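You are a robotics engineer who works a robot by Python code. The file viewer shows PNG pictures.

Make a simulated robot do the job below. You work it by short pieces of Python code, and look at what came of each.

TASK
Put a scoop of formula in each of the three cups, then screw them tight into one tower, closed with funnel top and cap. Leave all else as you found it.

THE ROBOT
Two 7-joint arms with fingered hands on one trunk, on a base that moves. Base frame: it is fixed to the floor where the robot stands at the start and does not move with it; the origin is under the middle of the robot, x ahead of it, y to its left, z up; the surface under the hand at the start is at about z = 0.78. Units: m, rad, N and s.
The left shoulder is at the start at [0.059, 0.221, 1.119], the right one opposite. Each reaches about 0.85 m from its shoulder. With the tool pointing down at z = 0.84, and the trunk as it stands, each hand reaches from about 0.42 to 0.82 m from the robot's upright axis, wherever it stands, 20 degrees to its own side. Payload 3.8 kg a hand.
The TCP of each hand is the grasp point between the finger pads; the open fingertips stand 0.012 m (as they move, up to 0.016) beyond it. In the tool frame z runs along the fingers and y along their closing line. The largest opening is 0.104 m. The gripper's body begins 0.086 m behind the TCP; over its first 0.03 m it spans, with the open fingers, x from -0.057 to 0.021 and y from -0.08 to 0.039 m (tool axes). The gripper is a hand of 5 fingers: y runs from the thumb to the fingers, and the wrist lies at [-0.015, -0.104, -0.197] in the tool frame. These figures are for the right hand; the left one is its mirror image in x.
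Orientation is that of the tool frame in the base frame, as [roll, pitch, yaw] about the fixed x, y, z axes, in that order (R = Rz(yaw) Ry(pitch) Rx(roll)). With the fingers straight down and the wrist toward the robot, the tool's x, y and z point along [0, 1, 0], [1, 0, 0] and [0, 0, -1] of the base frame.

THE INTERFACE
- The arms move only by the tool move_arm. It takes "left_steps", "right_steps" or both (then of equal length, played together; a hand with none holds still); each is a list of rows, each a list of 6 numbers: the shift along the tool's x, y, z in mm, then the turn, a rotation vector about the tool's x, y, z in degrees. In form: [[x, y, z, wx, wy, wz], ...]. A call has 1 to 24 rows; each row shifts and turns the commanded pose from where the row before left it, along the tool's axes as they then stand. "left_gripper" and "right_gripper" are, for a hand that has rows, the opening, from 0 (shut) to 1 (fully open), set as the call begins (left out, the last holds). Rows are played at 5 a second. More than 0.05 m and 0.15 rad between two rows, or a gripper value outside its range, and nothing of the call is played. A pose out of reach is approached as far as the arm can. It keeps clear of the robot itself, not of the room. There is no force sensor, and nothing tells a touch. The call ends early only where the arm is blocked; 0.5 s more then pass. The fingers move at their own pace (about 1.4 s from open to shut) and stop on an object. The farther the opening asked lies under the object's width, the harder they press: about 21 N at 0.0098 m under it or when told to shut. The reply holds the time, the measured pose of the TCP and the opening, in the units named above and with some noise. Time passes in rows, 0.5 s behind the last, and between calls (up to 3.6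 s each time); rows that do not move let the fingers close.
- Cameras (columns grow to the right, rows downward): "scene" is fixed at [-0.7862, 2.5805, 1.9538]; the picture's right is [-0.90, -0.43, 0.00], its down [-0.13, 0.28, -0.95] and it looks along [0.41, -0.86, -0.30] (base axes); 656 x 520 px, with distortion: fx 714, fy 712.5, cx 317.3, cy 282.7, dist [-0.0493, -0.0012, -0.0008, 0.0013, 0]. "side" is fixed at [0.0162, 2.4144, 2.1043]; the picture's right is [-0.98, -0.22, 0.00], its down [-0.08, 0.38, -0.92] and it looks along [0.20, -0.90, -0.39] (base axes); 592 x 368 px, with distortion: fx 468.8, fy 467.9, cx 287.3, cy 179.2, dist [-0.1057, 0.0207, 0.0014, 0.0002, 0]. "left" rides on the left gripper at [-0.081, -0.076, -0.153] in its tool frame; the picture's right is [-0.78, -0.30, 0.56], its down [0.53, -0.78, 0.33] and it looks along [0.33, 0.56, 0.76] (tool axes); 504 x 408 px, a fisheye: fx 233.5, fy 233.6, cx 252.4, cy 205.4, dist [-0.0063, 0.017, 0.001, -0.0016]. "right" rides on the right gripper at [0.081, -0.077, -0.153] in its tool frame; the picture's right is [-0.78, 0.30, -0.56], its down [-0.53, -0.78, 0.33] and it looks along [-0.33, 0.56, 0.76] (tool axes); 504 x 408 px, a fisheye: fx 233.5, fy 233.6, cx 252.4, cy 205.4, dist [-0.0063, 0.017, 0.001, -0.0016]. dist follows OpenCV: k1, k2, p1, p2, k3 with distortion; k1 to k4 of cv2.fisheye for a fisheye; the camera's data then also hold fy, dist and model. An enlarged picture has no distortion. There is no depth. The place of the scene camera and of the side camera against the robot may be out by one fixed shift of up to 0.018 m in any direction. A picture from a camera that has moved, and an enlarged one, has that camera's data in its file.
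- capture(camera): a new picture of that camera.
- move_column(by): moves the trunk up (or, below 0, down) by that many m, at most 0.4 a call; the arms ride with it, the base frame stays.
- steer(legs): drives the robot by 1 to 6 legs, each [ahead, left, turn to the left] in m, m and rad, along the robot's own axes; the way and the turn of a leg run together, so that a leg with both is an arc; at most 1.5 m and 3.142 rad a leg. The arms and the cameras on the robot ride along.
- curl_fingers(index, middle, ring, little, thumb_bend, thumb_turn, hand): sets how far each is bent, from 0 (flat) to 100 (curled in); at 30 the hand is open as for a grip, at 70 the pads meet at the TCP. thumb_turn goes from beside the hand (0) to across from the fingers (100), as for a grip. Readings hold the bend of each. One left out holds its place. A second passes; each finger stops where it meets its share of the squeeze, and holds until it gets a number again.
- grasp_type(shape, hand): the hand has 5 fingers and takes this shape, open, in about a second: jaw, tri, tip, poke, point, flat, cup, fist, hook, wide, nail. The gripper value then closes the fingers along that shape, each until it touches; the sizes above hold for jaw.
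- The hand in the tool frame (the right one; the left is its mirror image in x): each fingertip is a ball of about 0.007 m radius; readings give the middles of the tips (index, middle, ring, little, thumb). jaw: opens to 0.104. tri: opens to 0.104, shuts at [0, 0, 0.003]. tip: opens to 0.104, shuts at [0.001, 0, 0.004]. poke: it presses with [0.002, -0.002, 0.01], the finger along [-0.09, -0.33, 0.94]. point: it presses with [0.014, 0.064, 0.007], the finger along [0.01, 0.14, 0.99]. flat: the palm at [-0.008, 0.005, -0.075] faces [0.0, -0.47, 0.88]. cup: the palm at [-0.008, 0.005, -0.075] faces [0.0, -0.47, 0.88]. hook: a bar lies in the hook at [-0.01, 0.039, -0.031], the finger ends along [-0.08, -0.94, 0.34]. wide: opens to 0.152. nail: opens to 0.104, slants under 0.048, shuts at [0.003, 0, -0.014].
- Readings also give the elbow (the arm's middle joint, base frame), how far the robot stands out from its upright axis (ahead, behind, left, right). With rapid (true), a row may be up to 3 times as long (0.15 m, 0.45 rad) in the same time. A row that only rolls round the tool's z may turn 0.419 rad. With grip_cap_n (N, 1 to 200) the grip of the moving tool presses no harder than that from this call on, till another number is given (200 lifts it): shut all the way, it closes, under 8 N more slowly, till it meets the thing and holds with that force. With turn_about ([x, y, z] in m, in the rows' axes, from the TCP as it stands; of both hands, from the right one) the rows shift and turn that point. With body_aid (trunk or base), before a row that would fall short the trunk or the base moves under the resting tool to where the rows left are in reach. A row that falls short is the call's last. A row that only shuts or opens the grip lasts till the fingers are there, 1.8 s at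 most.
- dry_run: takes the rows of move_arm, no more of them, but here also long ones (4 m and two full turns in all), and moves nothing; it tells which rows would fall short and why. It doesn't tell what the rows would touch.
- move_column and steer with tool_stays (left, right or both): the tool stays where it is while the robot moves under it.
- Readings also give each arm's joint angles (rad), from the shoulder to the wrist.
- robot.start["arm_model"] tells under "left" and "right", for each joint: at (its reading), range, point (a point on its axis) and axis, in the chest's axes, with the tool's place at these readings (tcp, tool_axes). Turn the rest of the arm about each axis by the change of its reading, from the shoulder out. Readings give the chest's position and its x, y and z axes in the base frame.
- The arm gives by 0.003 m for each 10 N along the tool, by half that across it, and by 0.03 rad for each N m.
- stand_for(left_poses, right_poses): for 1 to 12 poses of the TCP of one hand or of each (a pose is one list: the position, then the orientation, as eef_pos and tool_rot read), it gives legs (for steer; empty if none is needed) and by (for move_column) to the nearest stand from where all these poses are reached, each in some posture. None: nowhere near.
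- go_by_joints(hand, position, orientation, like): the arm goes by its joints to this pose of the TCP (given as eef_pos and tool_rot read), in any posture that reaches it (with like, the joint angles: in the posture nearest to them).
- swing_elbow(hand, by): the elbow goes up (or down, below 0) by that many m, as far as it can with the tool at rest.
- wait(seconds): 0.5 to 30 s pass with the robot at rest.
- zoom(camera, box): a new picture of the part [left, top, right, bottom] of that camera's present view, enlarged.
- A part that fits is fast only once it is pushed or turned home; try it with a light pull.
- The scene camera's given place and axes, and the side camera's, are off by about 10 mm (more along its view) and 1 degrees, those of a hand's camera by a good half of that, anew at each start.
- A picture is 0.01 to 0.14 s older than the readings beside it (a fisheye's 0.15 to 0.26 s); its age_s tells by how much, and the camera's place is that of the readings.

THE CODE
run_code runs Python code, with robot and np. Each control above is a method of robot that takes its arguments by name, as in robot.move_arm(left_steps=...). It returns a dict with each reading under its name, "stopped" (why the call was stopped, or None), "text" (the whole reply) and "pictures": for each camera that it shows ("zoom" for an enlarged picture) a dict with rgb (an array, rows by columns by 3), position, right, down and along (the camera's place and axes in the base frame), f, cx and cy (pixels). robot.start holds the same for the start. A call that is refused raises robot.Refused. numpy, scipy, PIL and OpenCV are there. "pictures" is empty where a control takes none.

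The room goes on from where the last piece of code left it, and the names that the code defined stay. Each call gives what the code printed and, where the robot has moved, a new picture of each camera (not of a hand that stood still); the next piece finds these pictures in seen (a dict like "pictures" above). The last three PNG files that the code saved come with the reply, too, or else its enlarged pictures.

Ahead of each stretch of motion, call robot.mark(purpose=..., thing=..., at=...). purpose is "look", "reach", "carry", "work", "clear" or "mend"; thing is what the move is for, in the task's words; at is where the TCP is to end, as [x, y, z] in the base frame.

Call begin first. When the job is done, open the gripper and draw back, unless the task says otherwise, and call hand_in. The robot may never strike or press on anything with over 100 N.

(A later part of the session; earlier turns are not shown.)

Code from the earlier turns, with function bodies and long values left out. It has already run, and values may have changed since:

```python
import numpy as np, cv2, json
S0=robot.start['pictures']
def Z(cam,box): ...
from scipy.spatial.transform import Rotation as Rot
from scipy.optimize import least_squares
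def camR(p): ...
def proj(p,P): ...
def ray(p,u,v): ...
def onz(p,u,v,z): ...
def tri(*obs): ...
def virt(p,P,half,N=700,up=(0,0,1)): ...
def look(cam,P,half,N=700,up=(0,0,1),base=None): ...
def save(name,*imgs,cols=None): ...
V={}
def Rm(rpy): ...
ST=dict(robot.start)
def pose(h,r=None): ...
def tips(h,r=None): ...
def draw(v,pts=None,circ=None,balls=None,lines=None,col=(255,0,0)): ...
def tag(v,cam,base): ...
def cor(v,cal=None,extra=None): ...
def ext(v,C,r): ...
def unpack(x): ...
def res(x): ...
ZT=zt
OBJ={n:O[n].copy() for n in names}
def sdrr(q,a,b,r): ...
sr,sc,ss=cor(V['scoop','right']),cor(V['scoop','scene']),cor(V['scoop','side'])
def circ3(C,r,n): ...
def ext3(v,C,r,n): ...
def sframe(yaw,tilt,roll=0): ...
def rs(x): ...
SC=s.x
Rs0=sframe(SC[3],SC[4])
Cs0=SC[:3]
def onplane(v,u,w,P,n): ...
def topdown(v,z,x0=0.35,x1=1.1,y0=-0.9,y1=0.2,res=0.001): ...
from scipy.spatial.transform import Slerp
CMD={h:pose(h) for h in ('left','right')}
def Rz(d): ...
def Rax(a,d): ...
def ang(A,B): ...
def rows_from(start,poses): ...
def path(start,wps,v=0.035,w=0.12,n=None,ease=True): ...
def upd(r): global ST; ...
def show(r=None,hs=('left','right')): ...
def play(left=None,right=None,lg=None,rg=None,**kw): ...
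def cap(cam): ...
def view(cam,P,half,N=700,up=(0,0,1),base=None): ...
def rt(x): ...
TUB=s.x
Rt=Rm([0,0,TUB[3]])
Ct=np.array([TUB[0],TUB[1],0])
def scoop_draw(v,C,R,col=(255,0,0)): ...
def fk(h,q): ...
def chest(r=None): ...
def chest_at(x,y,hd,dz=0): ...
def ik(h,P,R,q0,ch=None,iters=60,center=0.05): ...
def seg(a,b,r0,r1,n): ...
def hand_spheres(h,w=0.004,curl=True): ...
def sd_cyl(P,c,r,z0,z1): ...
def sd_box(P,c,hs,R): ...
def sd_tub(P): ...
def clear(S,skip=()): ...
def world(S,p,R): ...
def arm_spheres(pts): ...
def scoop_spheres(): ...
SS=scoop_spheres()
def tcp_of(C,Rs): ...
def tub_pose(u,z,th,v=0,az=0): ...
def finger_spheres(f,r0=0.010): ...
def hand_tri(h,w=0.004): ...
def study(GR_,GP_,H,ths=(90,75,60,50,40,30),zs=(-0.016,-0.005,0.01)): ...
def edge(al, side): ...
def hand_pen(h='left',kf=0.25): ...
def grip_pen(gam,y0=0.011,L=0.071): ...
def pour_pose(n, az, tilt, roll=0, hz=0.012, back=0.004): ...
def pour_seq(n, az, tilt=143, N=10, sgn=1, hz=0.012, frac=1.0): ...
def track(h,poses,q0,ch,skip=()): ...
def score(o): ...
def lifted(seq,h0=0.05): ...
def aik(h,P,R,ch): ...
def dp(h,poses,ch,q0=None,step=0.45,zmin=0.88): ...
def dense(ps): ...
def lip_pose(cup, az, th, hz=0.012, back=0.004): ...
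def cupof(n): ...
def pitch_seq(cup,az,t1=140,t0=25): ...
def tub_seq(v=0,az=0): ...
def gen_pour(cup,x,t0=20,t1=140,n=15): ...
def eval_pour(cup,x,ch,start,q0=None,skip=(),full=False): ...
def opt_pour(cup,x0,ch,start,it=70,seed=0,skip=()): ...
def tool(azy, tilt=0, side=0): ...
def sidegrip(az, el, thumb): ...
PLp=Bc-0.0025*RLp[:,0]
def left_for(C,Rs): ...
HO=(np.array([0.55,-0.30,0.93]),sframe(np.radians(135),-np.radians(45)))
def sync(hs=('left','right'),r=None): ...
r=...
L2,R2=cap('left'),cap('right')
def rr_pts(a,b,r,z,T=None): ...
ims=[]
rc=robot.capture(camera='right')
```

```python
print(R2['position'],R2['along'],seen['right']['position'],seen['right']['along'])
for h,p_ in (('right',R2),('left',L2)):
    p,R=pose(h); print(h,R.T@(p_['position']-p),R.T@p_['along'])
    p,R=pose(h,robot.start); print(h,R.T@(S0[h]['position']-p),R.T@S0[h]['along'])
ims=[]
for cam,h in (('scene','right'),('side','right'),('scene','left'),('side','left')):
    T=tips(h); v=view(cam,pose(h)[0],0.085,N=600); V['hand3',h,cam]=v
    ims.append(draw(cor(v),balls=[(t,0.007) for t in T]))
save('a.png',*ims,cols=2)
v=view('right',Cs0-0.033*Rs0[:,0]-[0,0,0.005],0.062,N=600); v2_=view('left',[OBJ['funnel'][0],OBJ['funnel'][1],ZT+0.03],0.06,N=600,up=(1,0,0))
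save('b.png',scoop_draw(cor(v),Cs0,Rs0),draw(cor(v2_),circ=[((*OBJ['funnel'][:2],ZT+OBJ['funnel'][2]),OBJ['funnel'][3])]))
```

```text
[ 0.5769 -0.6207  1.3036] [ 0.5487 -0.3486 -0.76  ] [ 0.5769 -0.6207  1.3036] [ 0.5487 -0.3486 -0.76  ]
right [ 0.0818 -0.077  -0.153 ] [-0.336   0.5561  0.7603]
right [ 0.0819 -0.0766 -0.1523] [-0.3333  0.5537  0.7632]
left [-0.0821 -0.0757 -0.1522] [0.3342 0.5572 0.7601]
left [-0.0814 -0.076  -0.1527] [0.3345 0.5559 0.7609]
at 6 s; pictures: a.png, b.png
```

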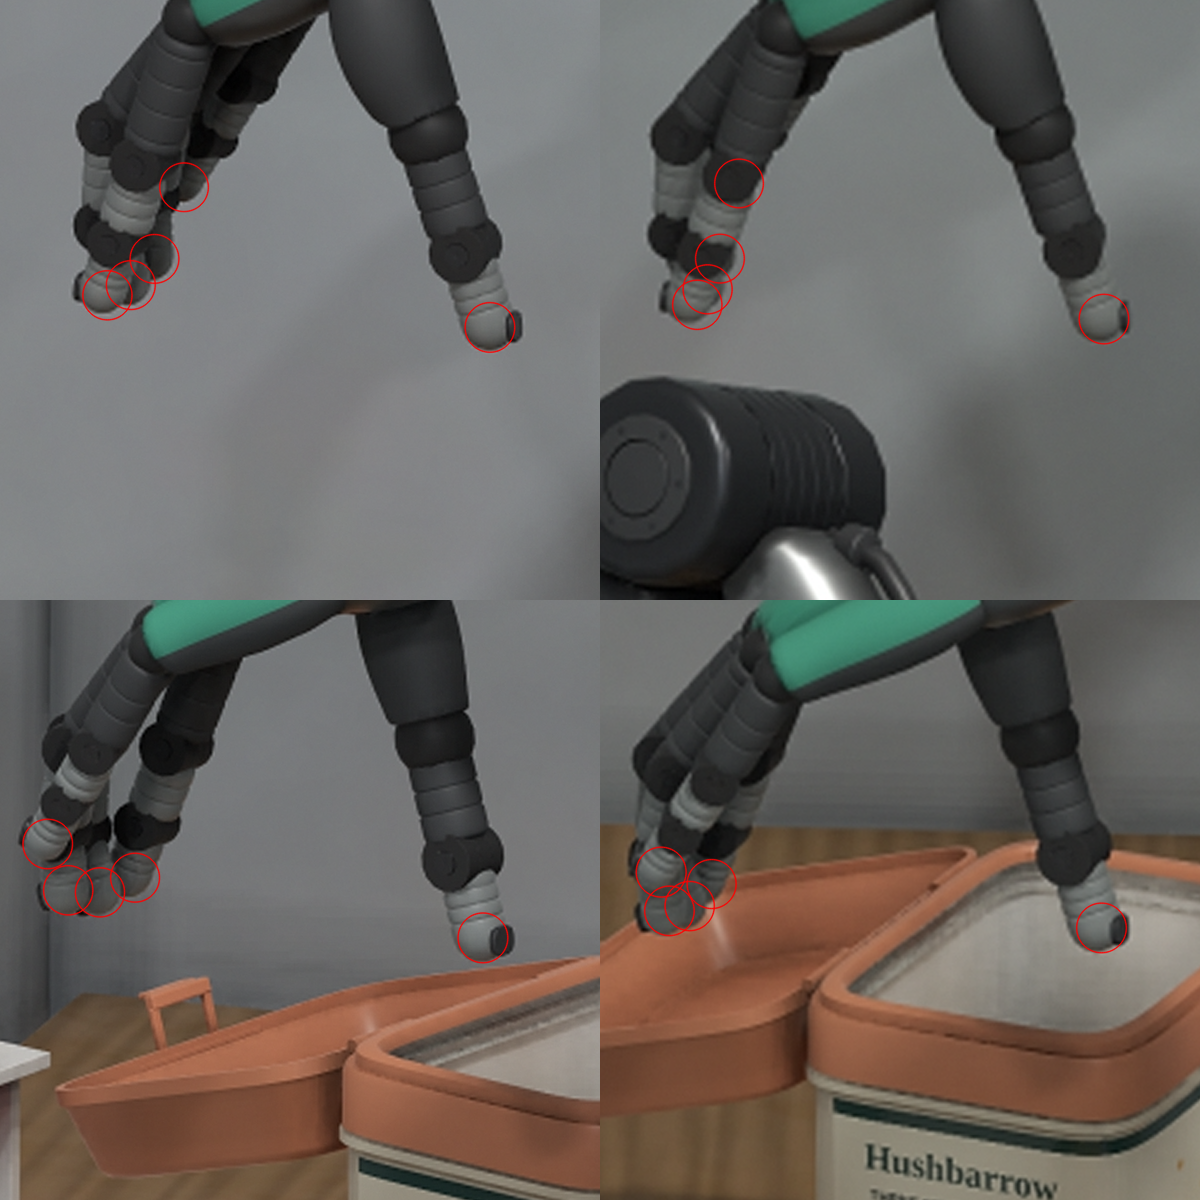

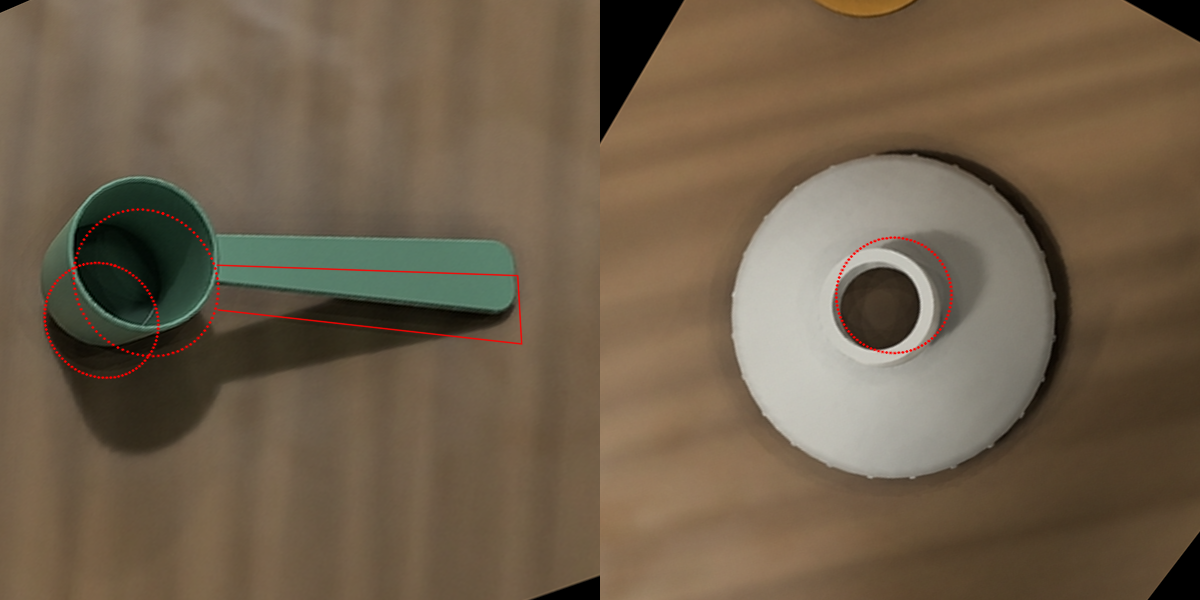

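```python
robot.mark(purpose='reach',thing='scoop',at=[float(a) for a in PLp])
r=robot.grasp_type(shape='tri',hand='left'); upd(r); print(r['text'])
L2,R2=cap('left'),cap('right')
V['tub3','left']=view('left',[0.697,-0.434,0.94],0.095,N=900,base=L2); V['tub3','right']=view('right',[0.697,-0.434,0.94],0.095,N=900,base=R2)
save('a.png',*[draw(cor(V['tub3',c]),lines=[rr_pts(TUB[4],TUB[5],TUB[6],TUB[2])]) for c in ('left','right')])
ims=[]
for n in ('green','funnel'):
    v=view('left',[OBJ[n][0],OBJ[n][1],ZT+0.03],0.06,N=600,base=L2,up=(1,0,0)); V[n+'2','left']=v
    ims.append(draw(cor(v),circ=[((*OBJ[n][:2],ZT+OBJ[n][2]),OBJ[n][3]),((*OBJ[n][:2],ZT),OBJ[n][4])]))
v=view('right',Cs0-0.033*Rs0[:,0]-[0,0,0.005],0.062,N=600,base=R2); V['scoop3','right']=v; ims.append(scoop_draw(cor(v),Cs0,Rs0))
save('b.png',*ims,cols=3)
```

```text
t: 6.6
left_eef_pos: [0.6981, -0.221, 1.0575]
left_tool_rot: [3.138, -0.002, 1.55]
left_width: 0.1024
left_shape: tri
left_bend: [31.0, 30.0, 94.0, 92.0, 30.0, 97.0]
left_fingertips: [[-0.0078, 0.0587, 0.0023], [0.0094, 0.0598, 0.0042], [0.0254, -0.007, -0.0529], [0.0365, -0.0099, -0.056], [0.0001, -0.059, 0.0023]]
left_joint angles: [0.96, -0.08, -0.522, 1.478, 0.052, -1.731, 0.531]
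left_elbow: [0.3856, -0.0314, 1.0635]
right_eef_pos: [0.6539, -0.707, 1.1501]
right_tool_rot: [3.141, -0.001, 1.548]
right_width: 0.1037
right_shape: jaw
right_bend: [30.0, 30.0, 30.0, 30.0, 30.0, 97.0]
right_fingertips: [[0.0062, 0.0576, 0.0033], [-0.012, 0.059, 0.0041], [-0.028, 0.0592, -0.0004], [-0.0428, 0.057, -0.0188], [-0.0001, -0.059, 0.0019]]
right_joint angles: [-0.471, 2.016, 0.513, 1.363, 1.939, -0.937, 0.026]
right_elbow: [0.2206, -0.6915, 1.3326]
trunk travel left (down, up): [-0.299, 0.157]
robot x, y, heading: [0.11, -0.2128, -0.023]
stands out: [0.665, 0.39, 0.358, 0.547]
chest position: [0.098, -0.2099, 1.2273]
chest axes: [[0.9975, -0.0222, -0.0667], [0.0223, 0.9998, 0.0005], [0.0667, -0.002, 0.9978]]
at 7 s; pictures: scene, right, side, a.png, b.png
```

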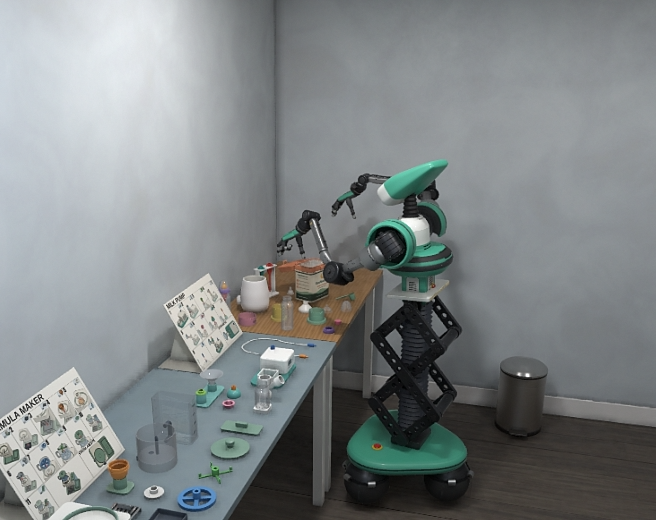

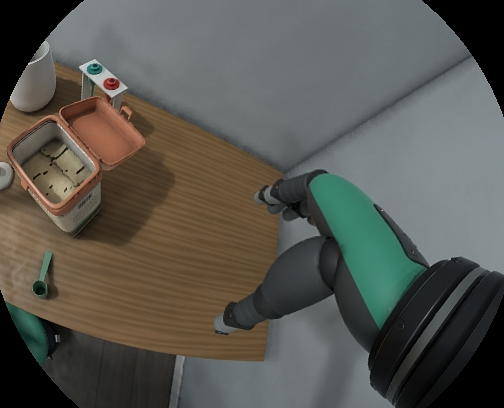

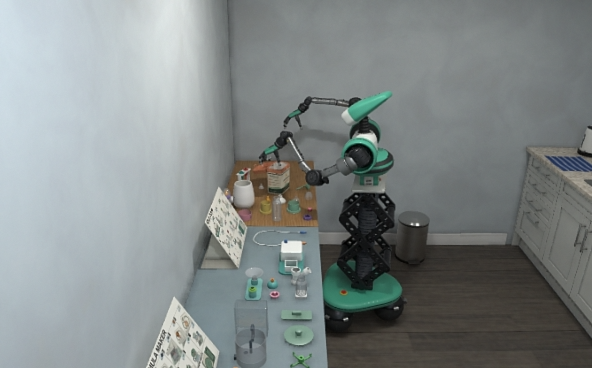

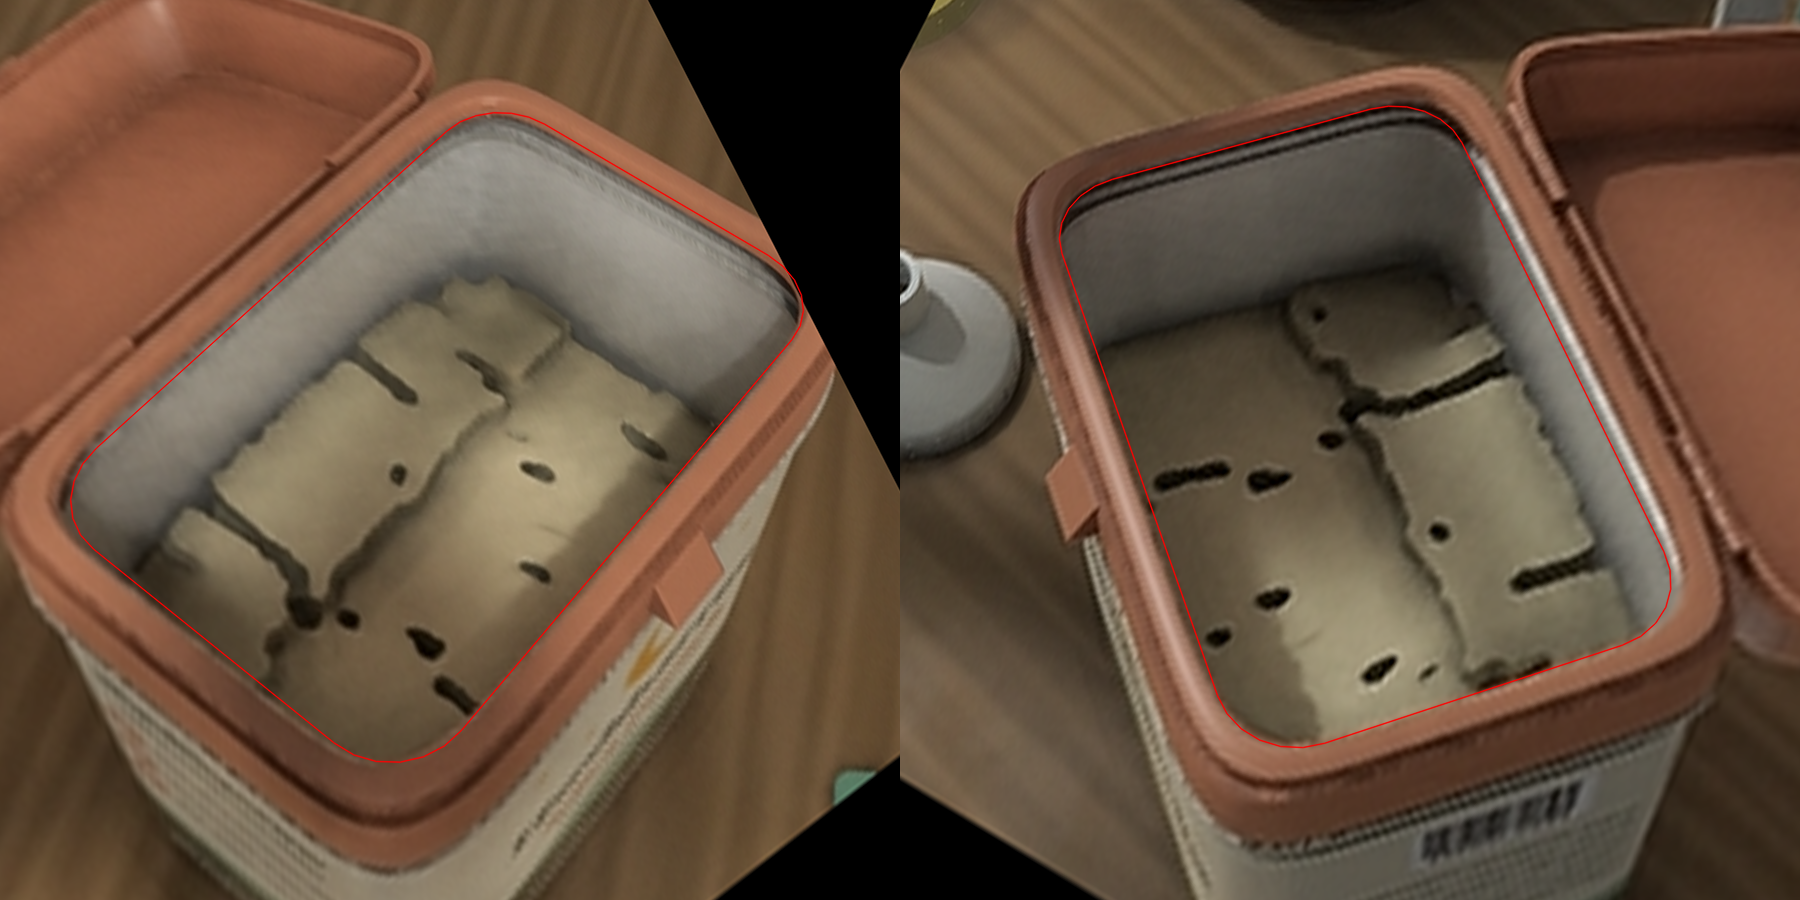

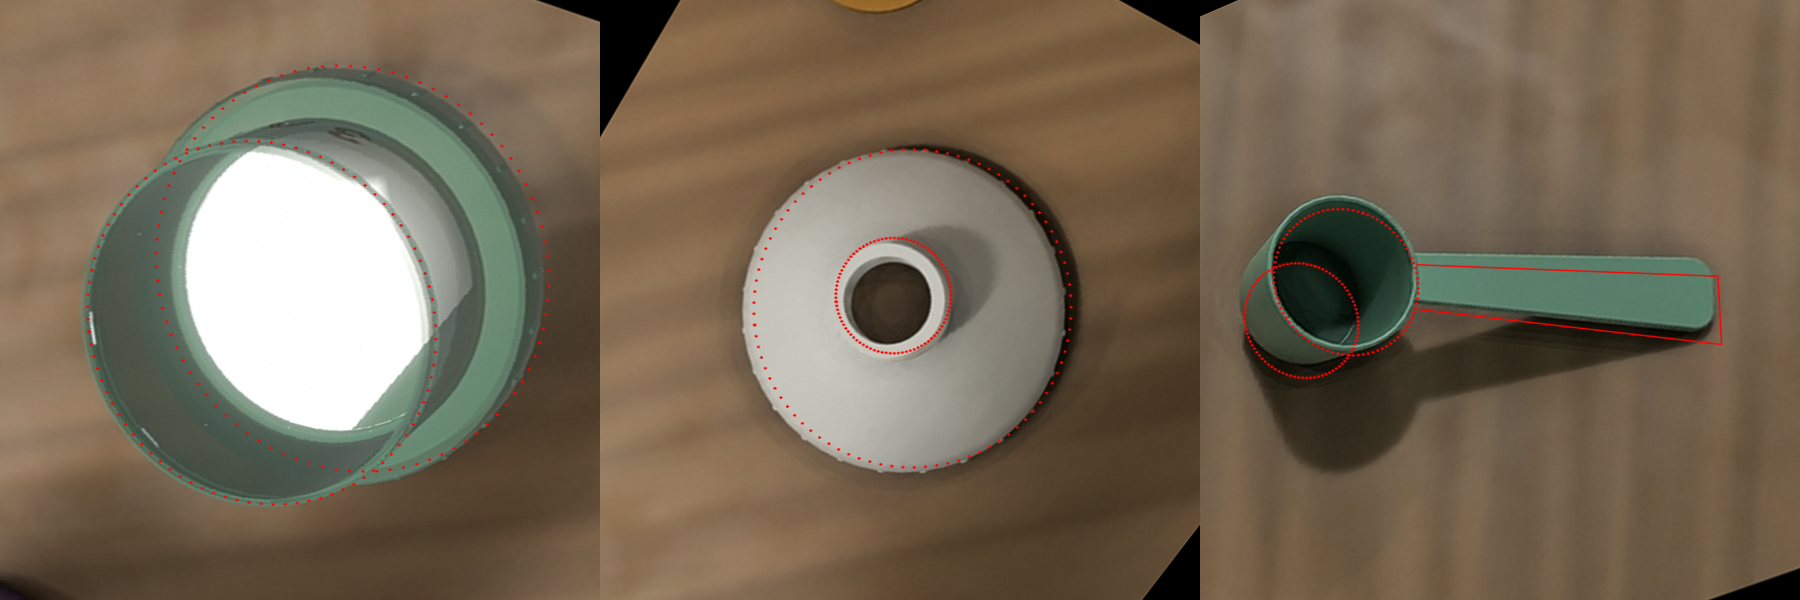

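```python
sync()
a,b,c=cor(V['tub3','left']),cor(V['tub3','right']),cor(V['tub2','right'])
for n,o in dict(A=[(a,398,474),(b,538,532),(c,484,474)],B=[(a,348,618),(b,430,440),(c,337,530)],C=[(a,535,572),(b,373,599)],D=[(a,538,472),(b,479,669)]).items():
    X,e=tri(*o); print(n,(X-Ct)@Rt,e)
s2,s3,s3s,s3c=cor(V['scoop2','right']),cor(V['scoop3','right']),cor(V['scoop3','side']),cor(V['scoop3','scene'])
def rs(x):
    C=x[:3];R=sframe(x[3],x[4]);r,rb,dp_,Lh=x[5:9];o=[]; B=C-dp_*R[:,2]; E=C-Lh*R[:,0]
    def sh(v,k): w=dict(v); w['cx']=v['cx']+x[9+2*k]; w['cy']=v['cy']+x[10+2*k]; return w
    A_,B_,C_=sh(sr,0),sh(s2,1),sh(s3,2)
    o+=list(ext3(A_,C,r,R[:,2])-[354,488,238,337]); e=ext3(A_,B,rb,R[:,2]); o+=[e[1]-507,e[3]-414]; o+=list(proj(A_,E)[0]-[122,266])
    o+=list(ext3(B_,C,r,R[:,2])-[505,698,352,539]); e=ext3(B_,B,rb,R[:,2]); o+=[e[1]-726,e[3]-588]; o+=list(proj(B_,E)[0]-[158,360])
    o+=list(ext3(C_,C,r,R[:,2])-[69,217,195,348]); e=ext3(C_,B,rb,R[:,2]); o+=[e[0]-40,e[3]-364]; o+=list(proj(C_,E)[0]-[513,293])
    o+=list(0.5*(ext3(s3c,C,r,R[:,2])-[379,519,196,262])); e=ext3(s3c,B,rb,R[:,2]); o+=[0.5*(e[1]-556),0.5*(e[3]-391)]; o+=list(0.5*(proj(s3c,E)[0]-[77,352]))
    o.append((circ3(B,rb,R[:,2])[:,2].min()-ZT)/0.0003); o.append((E[2]-ZT-0.0035)/0.0005); o+=list(x[9:]/5)
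    return np.array(o)
s=least_squares(rs,np.r_[SC,np.zeros(6)],x_scale=np.r_[[0.01]*9,[5]*6]); SC=s.x[:9]; print(SC,np.degrees(SC[3:5]),s.x[9:],np.round(s.fun,1))
Rs0=sframe(SC[3],SC[4]); Cs0=SC[:3].copy()
Bc=Cs0-0.012*Rs0[:,2]; RLp=tool(np.degrees(SC[3])-270); PLp=Bc-0.001*RLp[:,0]; relL=(RLp.T@(Cs0-PLp),RLp.T@Rs0); print(PLp)
def dry(left=None,right=None,v=0.12,w=0.45):
    a={}
    for h,ps in (('left',left),('right',right)):
        if ps is not None: a[h+'_steps']=rows_from(CMD[h],ps)
    r=robot.dry_run(**a); print(r['text']); return r
wp=[(np.array([0.58,-0.37,1.03]),tool(-35)),(PLp+[0,0,0.10],RLp),(PLp,RLp),(PLp+[0,0,0.08],RLp),left_for(*HO)]
r=dry(left=wp); print(r.keys())
ch=chest(); o=dp('left',dense([CMD['left']]+wp),ch); print(o[:2]); print(o[2][::3])
```

```text
A [ 0.0199 -0.0057  0.9007] [0.0005, 0.0008, 0.0012]
B [0.006  0.0289 0.895 ] [0.0007, 0.0008, 0.0012]
C [-0.0203 -0.0068  0.8973] [0.0001, 0.0001]
D [-0.0035 -0.0301  0.8949] [0.0001, 0.0001]
[ 0.5122 -0.4935  0.8122  3.4755  0.3672  0.0156  0.0132  0.0302  0.0817] [199.1289  21.038 ] [ 1.3547 -3.2222  5.2     1.2691 -2.1723 -6.0609] [-0.6 -2.8 -1.9  4.9  1.6 -1.1  1.7 -1.7  0.7 -0.9  2.8  4.5  2.1 -7.  -2.1 -0.5  0.6  0.7 -0.7 -4.3 -0.3  4.5 -0.9  0.7 -1.  -0.3 -1.3 -0.6  1.2 -2.3  1.
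 -1.4 -2.5 -1.3  0.3 -0.6  1.   0.3 -0.4 -1.2]
[ 0.5072 -0.4952  0.801 ]
every row is in reach
left fingertips at the last pose, as now bent (base frame): [[0.513, -0.345, 0.911], [0.518, -0.351, 0.926], [0.533, -0.272, 0.964], [0.536, -0.272, 0.976], [0.598, -0.264, 0.919]]
dict_keys(['stopped', 'text', 'every row is in reach', 'left fingertips at the last pose, as now bent (base frame)', 'pictures'])
(np.float64(0.16286725146684256), 2)
[[ 1.8451  0.3506 -1.7557  1.4709  1.1661 -1.2163  1.2342  0.4233  0.0769  1.2782]
 [ 1.6554  0.275  -1.5535  1.5959  1.0355 -1.2413  1.0571  0.4326  0.0546  1.2307]
 [ 1.5982  0.1204 -1.5961  1.567   1.0575 -1.0803  0.8618  0.4358  0.0094  1.2127]
 [ 1.345  -0.0804 -1.5536  1.3344  1.0354 -0.9361  0.4105  0.4178 -0.0488  1.1422]
 [ 1.1368 -0.206  -1.57    1.0715  1.0061 -0.7901  0.1353  0.3859 -0.0838  1.0906]
 [ 1.1582 -0.1812 -1.4677  1.1738  0.9733 -0.9152  0.151   0.3922 -0.0769  1.0976]
 [ 1.1078  0.0771 -1.4674  1.5072  0.8181 -0.8002 -0.0714  0.397  -0.0022  1.0793]
 [ 1.0991  0.3205 -1.5047  1.7165  0.7988 -0.5801 -0.3988  0.3908  0.0688  1.0798]
 [ 1.2818  0.5267 -1.7399  1.8078  0.9937 -0.1956 -0.8095  0.3938  0.1263  1.1273]
 [ 1.6083  0.5744 -2.165   1.781   0.7812  0.307  -0.7762  0.4034  0.1425  1.2009]]
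at 7 s; pictures: scene, side
```

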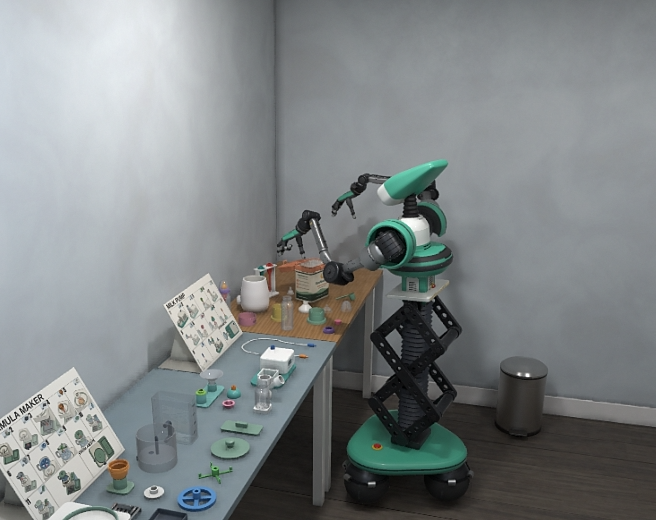

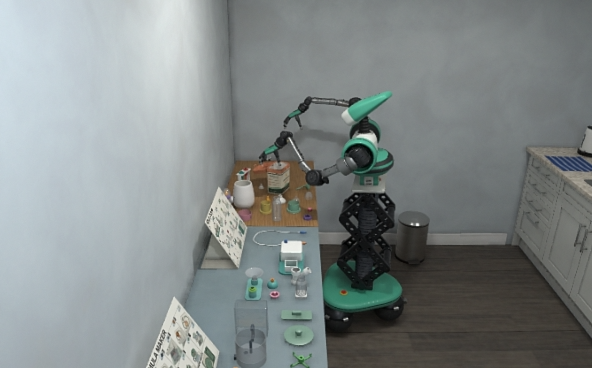

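```python
def check(h,ps,H,skip=()):
    o=[clear(world(H,*a),skip) for a in ps]; i=int(np.argmin([a[0] for a in o])); return o[i],i,len(ps)
ps=path(CMD['left'],[(np.array([0.585,-0.36,1.02]),tool(-35)),(PLp+[0,0.008,0.10],tool(-66)),(PLp+[0,0,0.035],RLp)],v=0.04,w=0.13)
print(check('left',ps,hand_tri('left',0.104)))
robot.mark(purpose='reach',thing='scoop',at=[float(a) for a in PLp])
r=play(left=ps,lg=0.55); show(hs=('left',)); print(r['left_fingertips'])
def tipballs(h): return [(t,0.007) for t in tips(h)]
def scoopviews(C,R,cams,hands=(),half=0.07,N=700,name='a.png',key=None):
    ims=[]; out={}
    for c in cams:
        v=view(c,C-0.025*R[:,0]-0.005*R[:,2],half,N=N); out[c]=v; w=cor(v); w['im']=scoop_draw(w,C,R)
        ims.append(draw(w,balls=[b for h in hands for b in tipballs(h)],col=(255,255,0)))
    save(name,*ims,cols=2); return out
o=scoopviews(Cs0,Rs0,('left','right','scene'),('left',))
```

```text
((0.037, 'tub'), 6, 13)
t 9.7 stopped None chest [0.0979, -0.2095, 1.227]
left [ 0.5046 -0.4945  0.8344] err mm [-2.6  0.7 -1.6] deg [ 0.1  0.  -0.2] w 0.0565 bend [48.0, 48.0, 95.0, 96.0, 48.0, 100.0] q [1.127, -0.201, -1.562, 1.086, 0.991, -0.798, 0.138] elbow [0.3854, -0.0805, 1.0875]
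[[-0.0093, 0.0357, 0.0044], [0.009, 0.0352, 0.0047], [0.025, -0.0065, -0.0549], [0.0367, -0.0083, -0.061], [0.0001, -0.0366, 0.0027]]
at 10 s; pictures: scene, left, side, a.png
```

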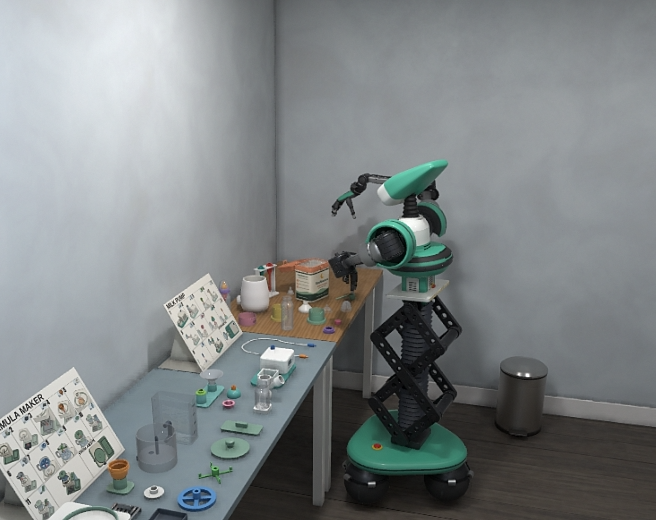

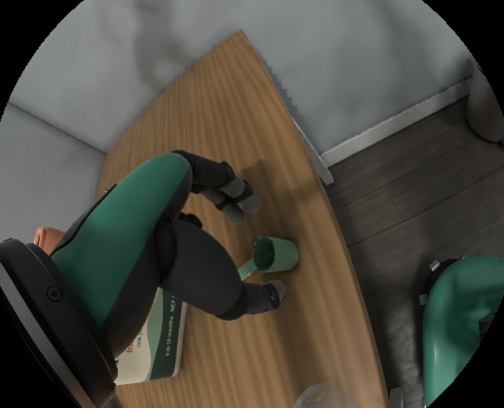

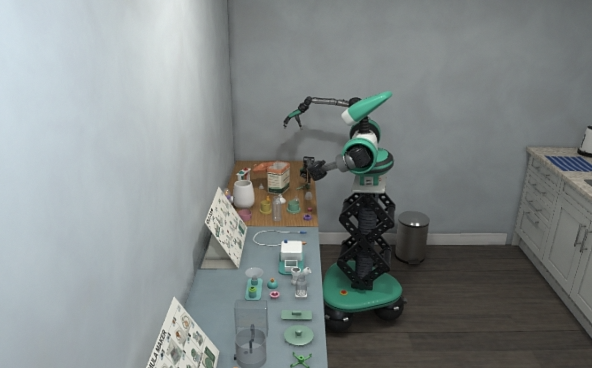

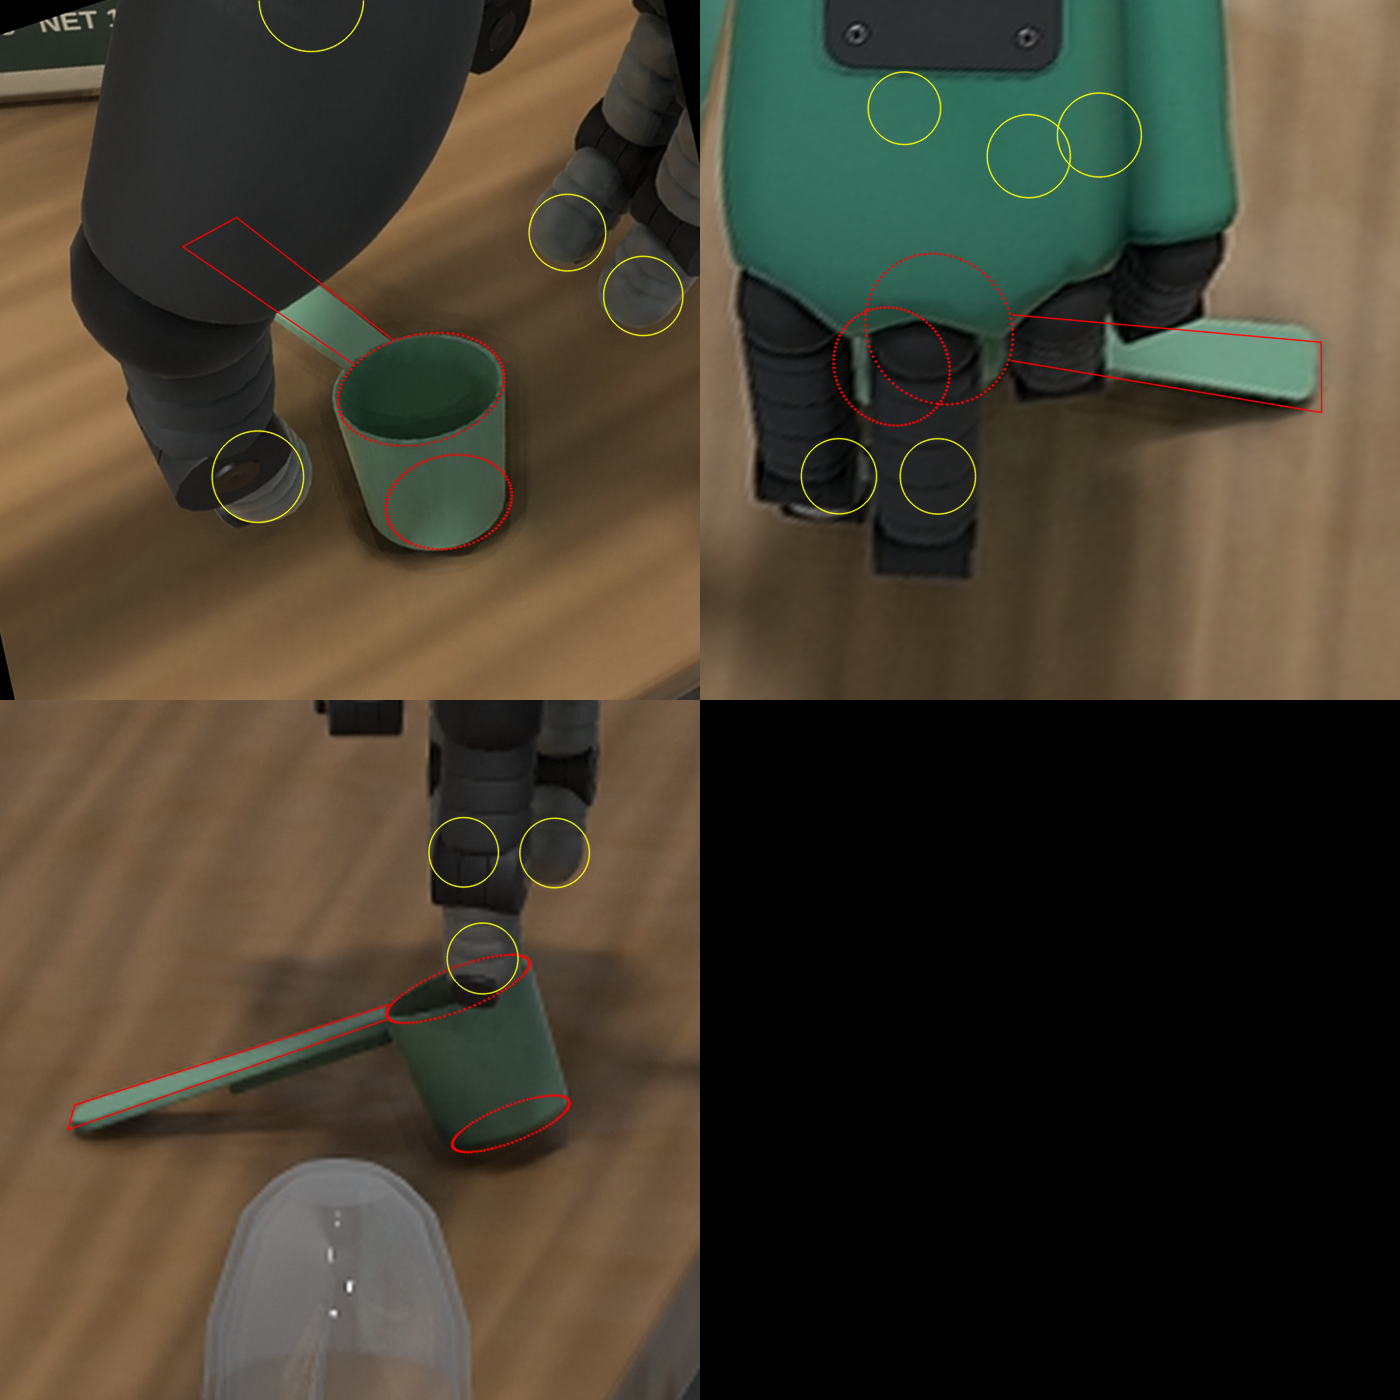

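```python
sync(('left',))
Bc=Cs0-0.0115*Rs0[:,2]; PLp=Bc+[0,0.001,0.003]
robot.mark(purpose='reach',thing='scoop',at=[float(a) for a in PLp])
r=play(left=path(CMD['left'],[(PLp,RLp)],n=3,ease=False)); show(hs=('left',))
r=play(left=[CMD['left']],lg=0.0,grip_cap_n=10); show(hs=('left',)); print(r['left_fingertips'])
o=scoopviews(Cs0,Rs0,('left','scene'),('left',))
```

```text
t 10.7 stopped None chest [0.0978, -0.2096, 1.2269]
left [ 0.51   -0.4934  0.8047] err mm [1.7 0.4 0.3] deg [ 0.1  0.  -0.1] w 0.0565 bend [48.0, 48.0, 95.0, 96.0, 48.0, 100.0] q [1.08, -0.229, -1.574, 0.988, 0.997, -0.74, 0.077] elbow [0.3773, -0.0901, 1.0765]
t 12.6 stopped None chest [0.0979, -0.2095, 1.2269]
left [ 0.5089 -0.4929  0.8048] err mm [0.6 0.9 0.4] deg [ 0.1  0.  -0.1] w 0.0212 bend [62.0, 63.0, 96.0, 97.0, 61.0, 100.0] q [1.079, -0.23, -1.574, 0.984, 0.997, -0.74, 0.075] elbow [0.3773, -0.0901, 1.0765]
[[-0.0092, 0.0168, 0.0041], [0.0092, 0.0156, 0.0046], [0.0249, -0.0074, -0.0574], [0.0358, -0.0079, -0.0625], [0.0004, -0.0209, 0.0033]]
at 13 s; pictures: scene, left, side, a.png
```

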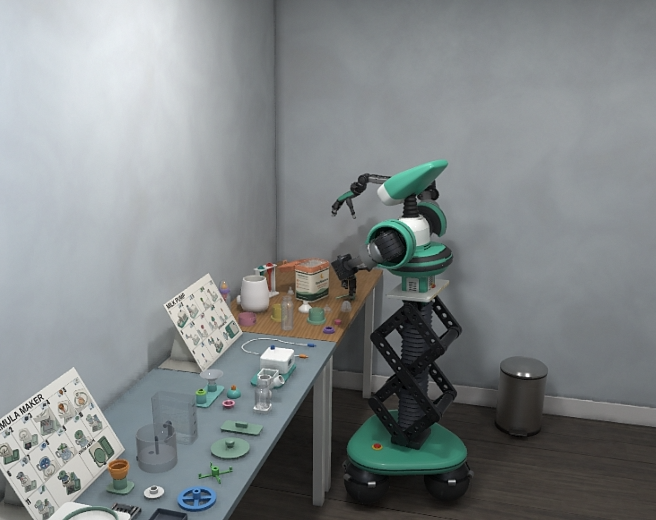

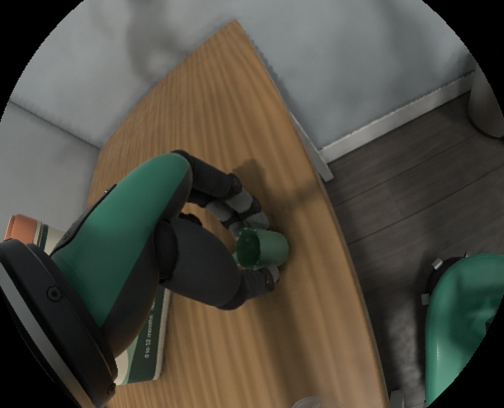

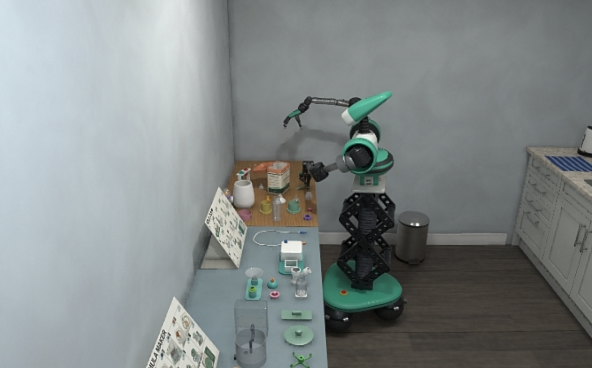

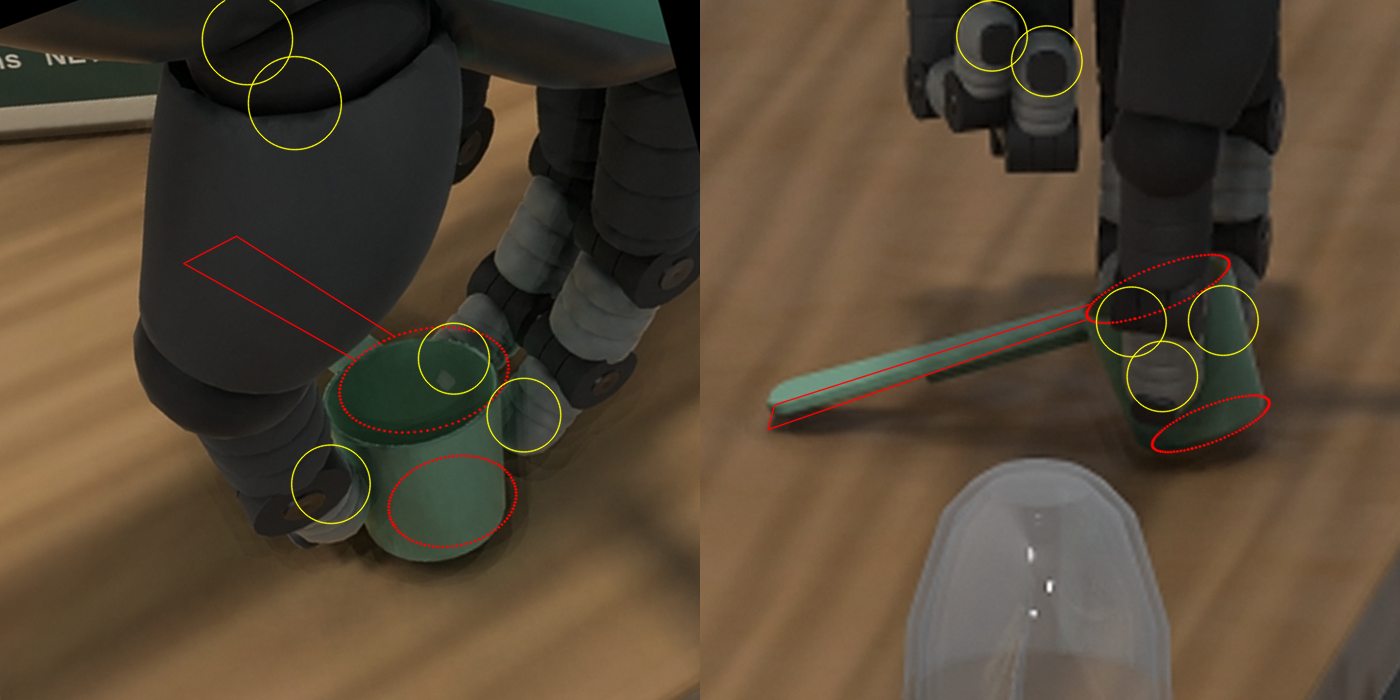

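```python
p,R=pose('left'); relL=(R.T@(Cs0-p),R.T@Rs0)
GR,GP=grip_pen(18,y0=0.009,L=0.070); GP=GP*np.array([-1,1,1])
def pair(A,B): return float((np.linalg.norm(A[:,None,:3]-B[None,:,:3],axis=2)-A[:,None,3]-B[None,:,3]).min())
HO=(np.array([0.55,-0.28,0.93]),sframe(np.radians(132),-np.radians(45)))
pr,Rr=tcp_of(*HO); pre=(pr-0.04*HO[1][:,0],Rr)
lp=path(CMD['left'],[(CMD['left'][0]+[0,0,0.045],RLp),(np.array([0.515,-0.43,0.91]),RLp@Rax([0,1,0],0)),left_for(*HO)],v=0.035,w=0.12)
rp=path(CMD['right'],[(np.array([0.64,-0.53,1.10]),Slerp([0,1],Rot.from_matrix([CMD['right'][1],Rr]))(0.5).as_matrix()),pre],n=len(lp))
HLt=hand_tri('left',0.025); HRo=hand_tri('right',0.04)
print(len(lp),len(rp),check('left',lp[3:],HLt),check('right',rp,HRo),min(pair(world(HLt,*a),world(HRo,*b)) for a,b in zip(lp,rp)),pair(world(HLt,*lp[-1]),world(HRo,pr,Rr)))
print('scoop clear',[clear(world(SS,p+R@relL[0],R@relL[1])) for p,R in lp[2::3]])
r=dry(left=lp[:24],right=rp[:24])
```

```text
20 20 ((0.0597, 'tub'), 0, 17) ((0.0433, 'tub'), 19, 20) 0.06023418556288272 0.02366862584396652
scoop clear [(0.0451, 'tub'), (0.0455, 'tub'), (0.0394, 'tub'), (0.0423, 'tub'), (0.0538, 'tub'), (0.0688, 'tub')]
every row is in reach
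left fingertips at the last pose, as now bent (base frame): [[0.543, -0.293, 0.915], [0.549, -0.298, 0.931], [0.533, -0.246, 0.971], [0.533, -0.245, 0.983], [0.573, -0.27, 0.924]]
right fingertips at the last pose, as now bent (base frame): [[0.637, -0.364, 0.982], [0.624, -0.376, 0.981], [0.613, -0.389, 0.985], [0.607, -0.404, 1.003], [0.563, -0.291, 1.036]]
at 13 s; pictures: scene, side
```

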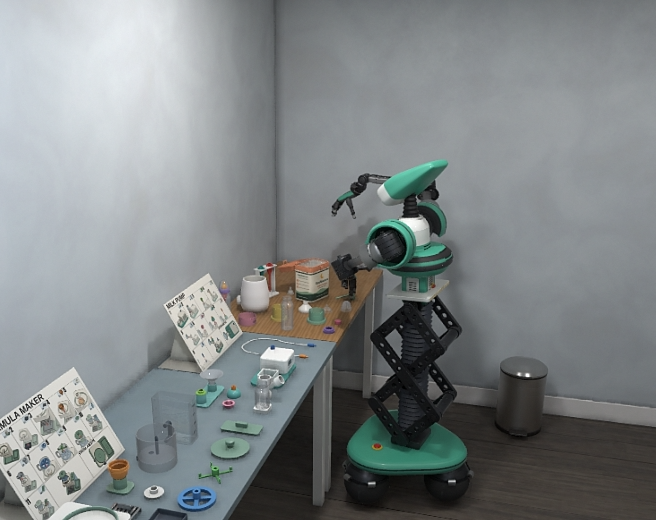

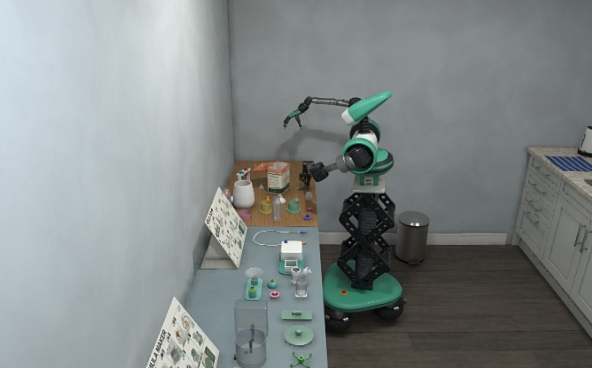

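```python
robot.mark(purpose='reach',thing='scoop handle',at=[float(a) for a in pr])
r=robot.curl_fingers(index=50,middle=50,ring=97,little=97,thumb_bend=73,thumb_turn=100,hand='right'); upd(r); print(r['right_bend'],r['right_fingertips'],r['right_shape'],r['right_width'])
robot.mark(purpose='carry',thing='scoop, to the right hand',at=[float(a) for a in lp[-1][0]])
r=play(left=lp,right=rp); show(); print(r['left_fingertips'],r['right_fingertips'])
p,R=pose('left'); Ce,Re=p+R@relL[0],R@relL[1]
VH=scoopviews(Ce,Re,('left','right','scene','side'),('right',),half=0.085)
```

```text
[34.0, 50.0, 64.0, 60.0, 74.0, 100.0] [[0.0075, 0.0524, 0.0038], [-0.0108, 0.0333, 0.0038], [-0.0275, 0.0165, -0.0006], [-0.045, 0.018, -0.0088], [0.0011, -0.0019, 0.0014]] fingers 0.0406
t 18.4 stopped None chest [0.0984, -0.2094, 1.2268]
left [ 0.556  -0.2828  0.9237] err mm [ 1.1  0.2 -0.6] deg [-0.2  0.1  0.1] w 0.0184 bend [63.0, 64.0, 100.0, 100.0, 61.0, 100.0] q [1.73, 0.574, -2.309, 1.784, 0.787, 0.44, -0.752] elbow [0.4042, 0.1463, 1.2294]
right [ 0.5996 -0.3304  1.0115] err mm [-0.5  1.5 -0.7] deg [-0.1  0.2 -0.1] w 0.0208 bend [50.0, 50.0, 97.0, 91.0, 73.0, 100.0] q [-1.084, 2.566, 1.066, 1.662, 1.733, -1.33, 1.808] elbow [0.3716, -0.5781, 1.317]
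[[-0.0094, 0.0159, 0.0041], [0.0094, 0.0138, 0.0028], [0.0254, -0.0051, -0.065], [0.0362, -0.0062, -0.071], [-0.0004, -0.0201, 0.0033]] [[0.0058, 0.0329, 0.0039], [-0.0108, 0.0333, 0.0038], [-0.0241, -0.0132, -0.0579], [-0.032, -0.0184, -0.0499], [0.0011, -0.0019, 0.0014]]
at 18 s; pictures: scene, right, left, side, a.png
```

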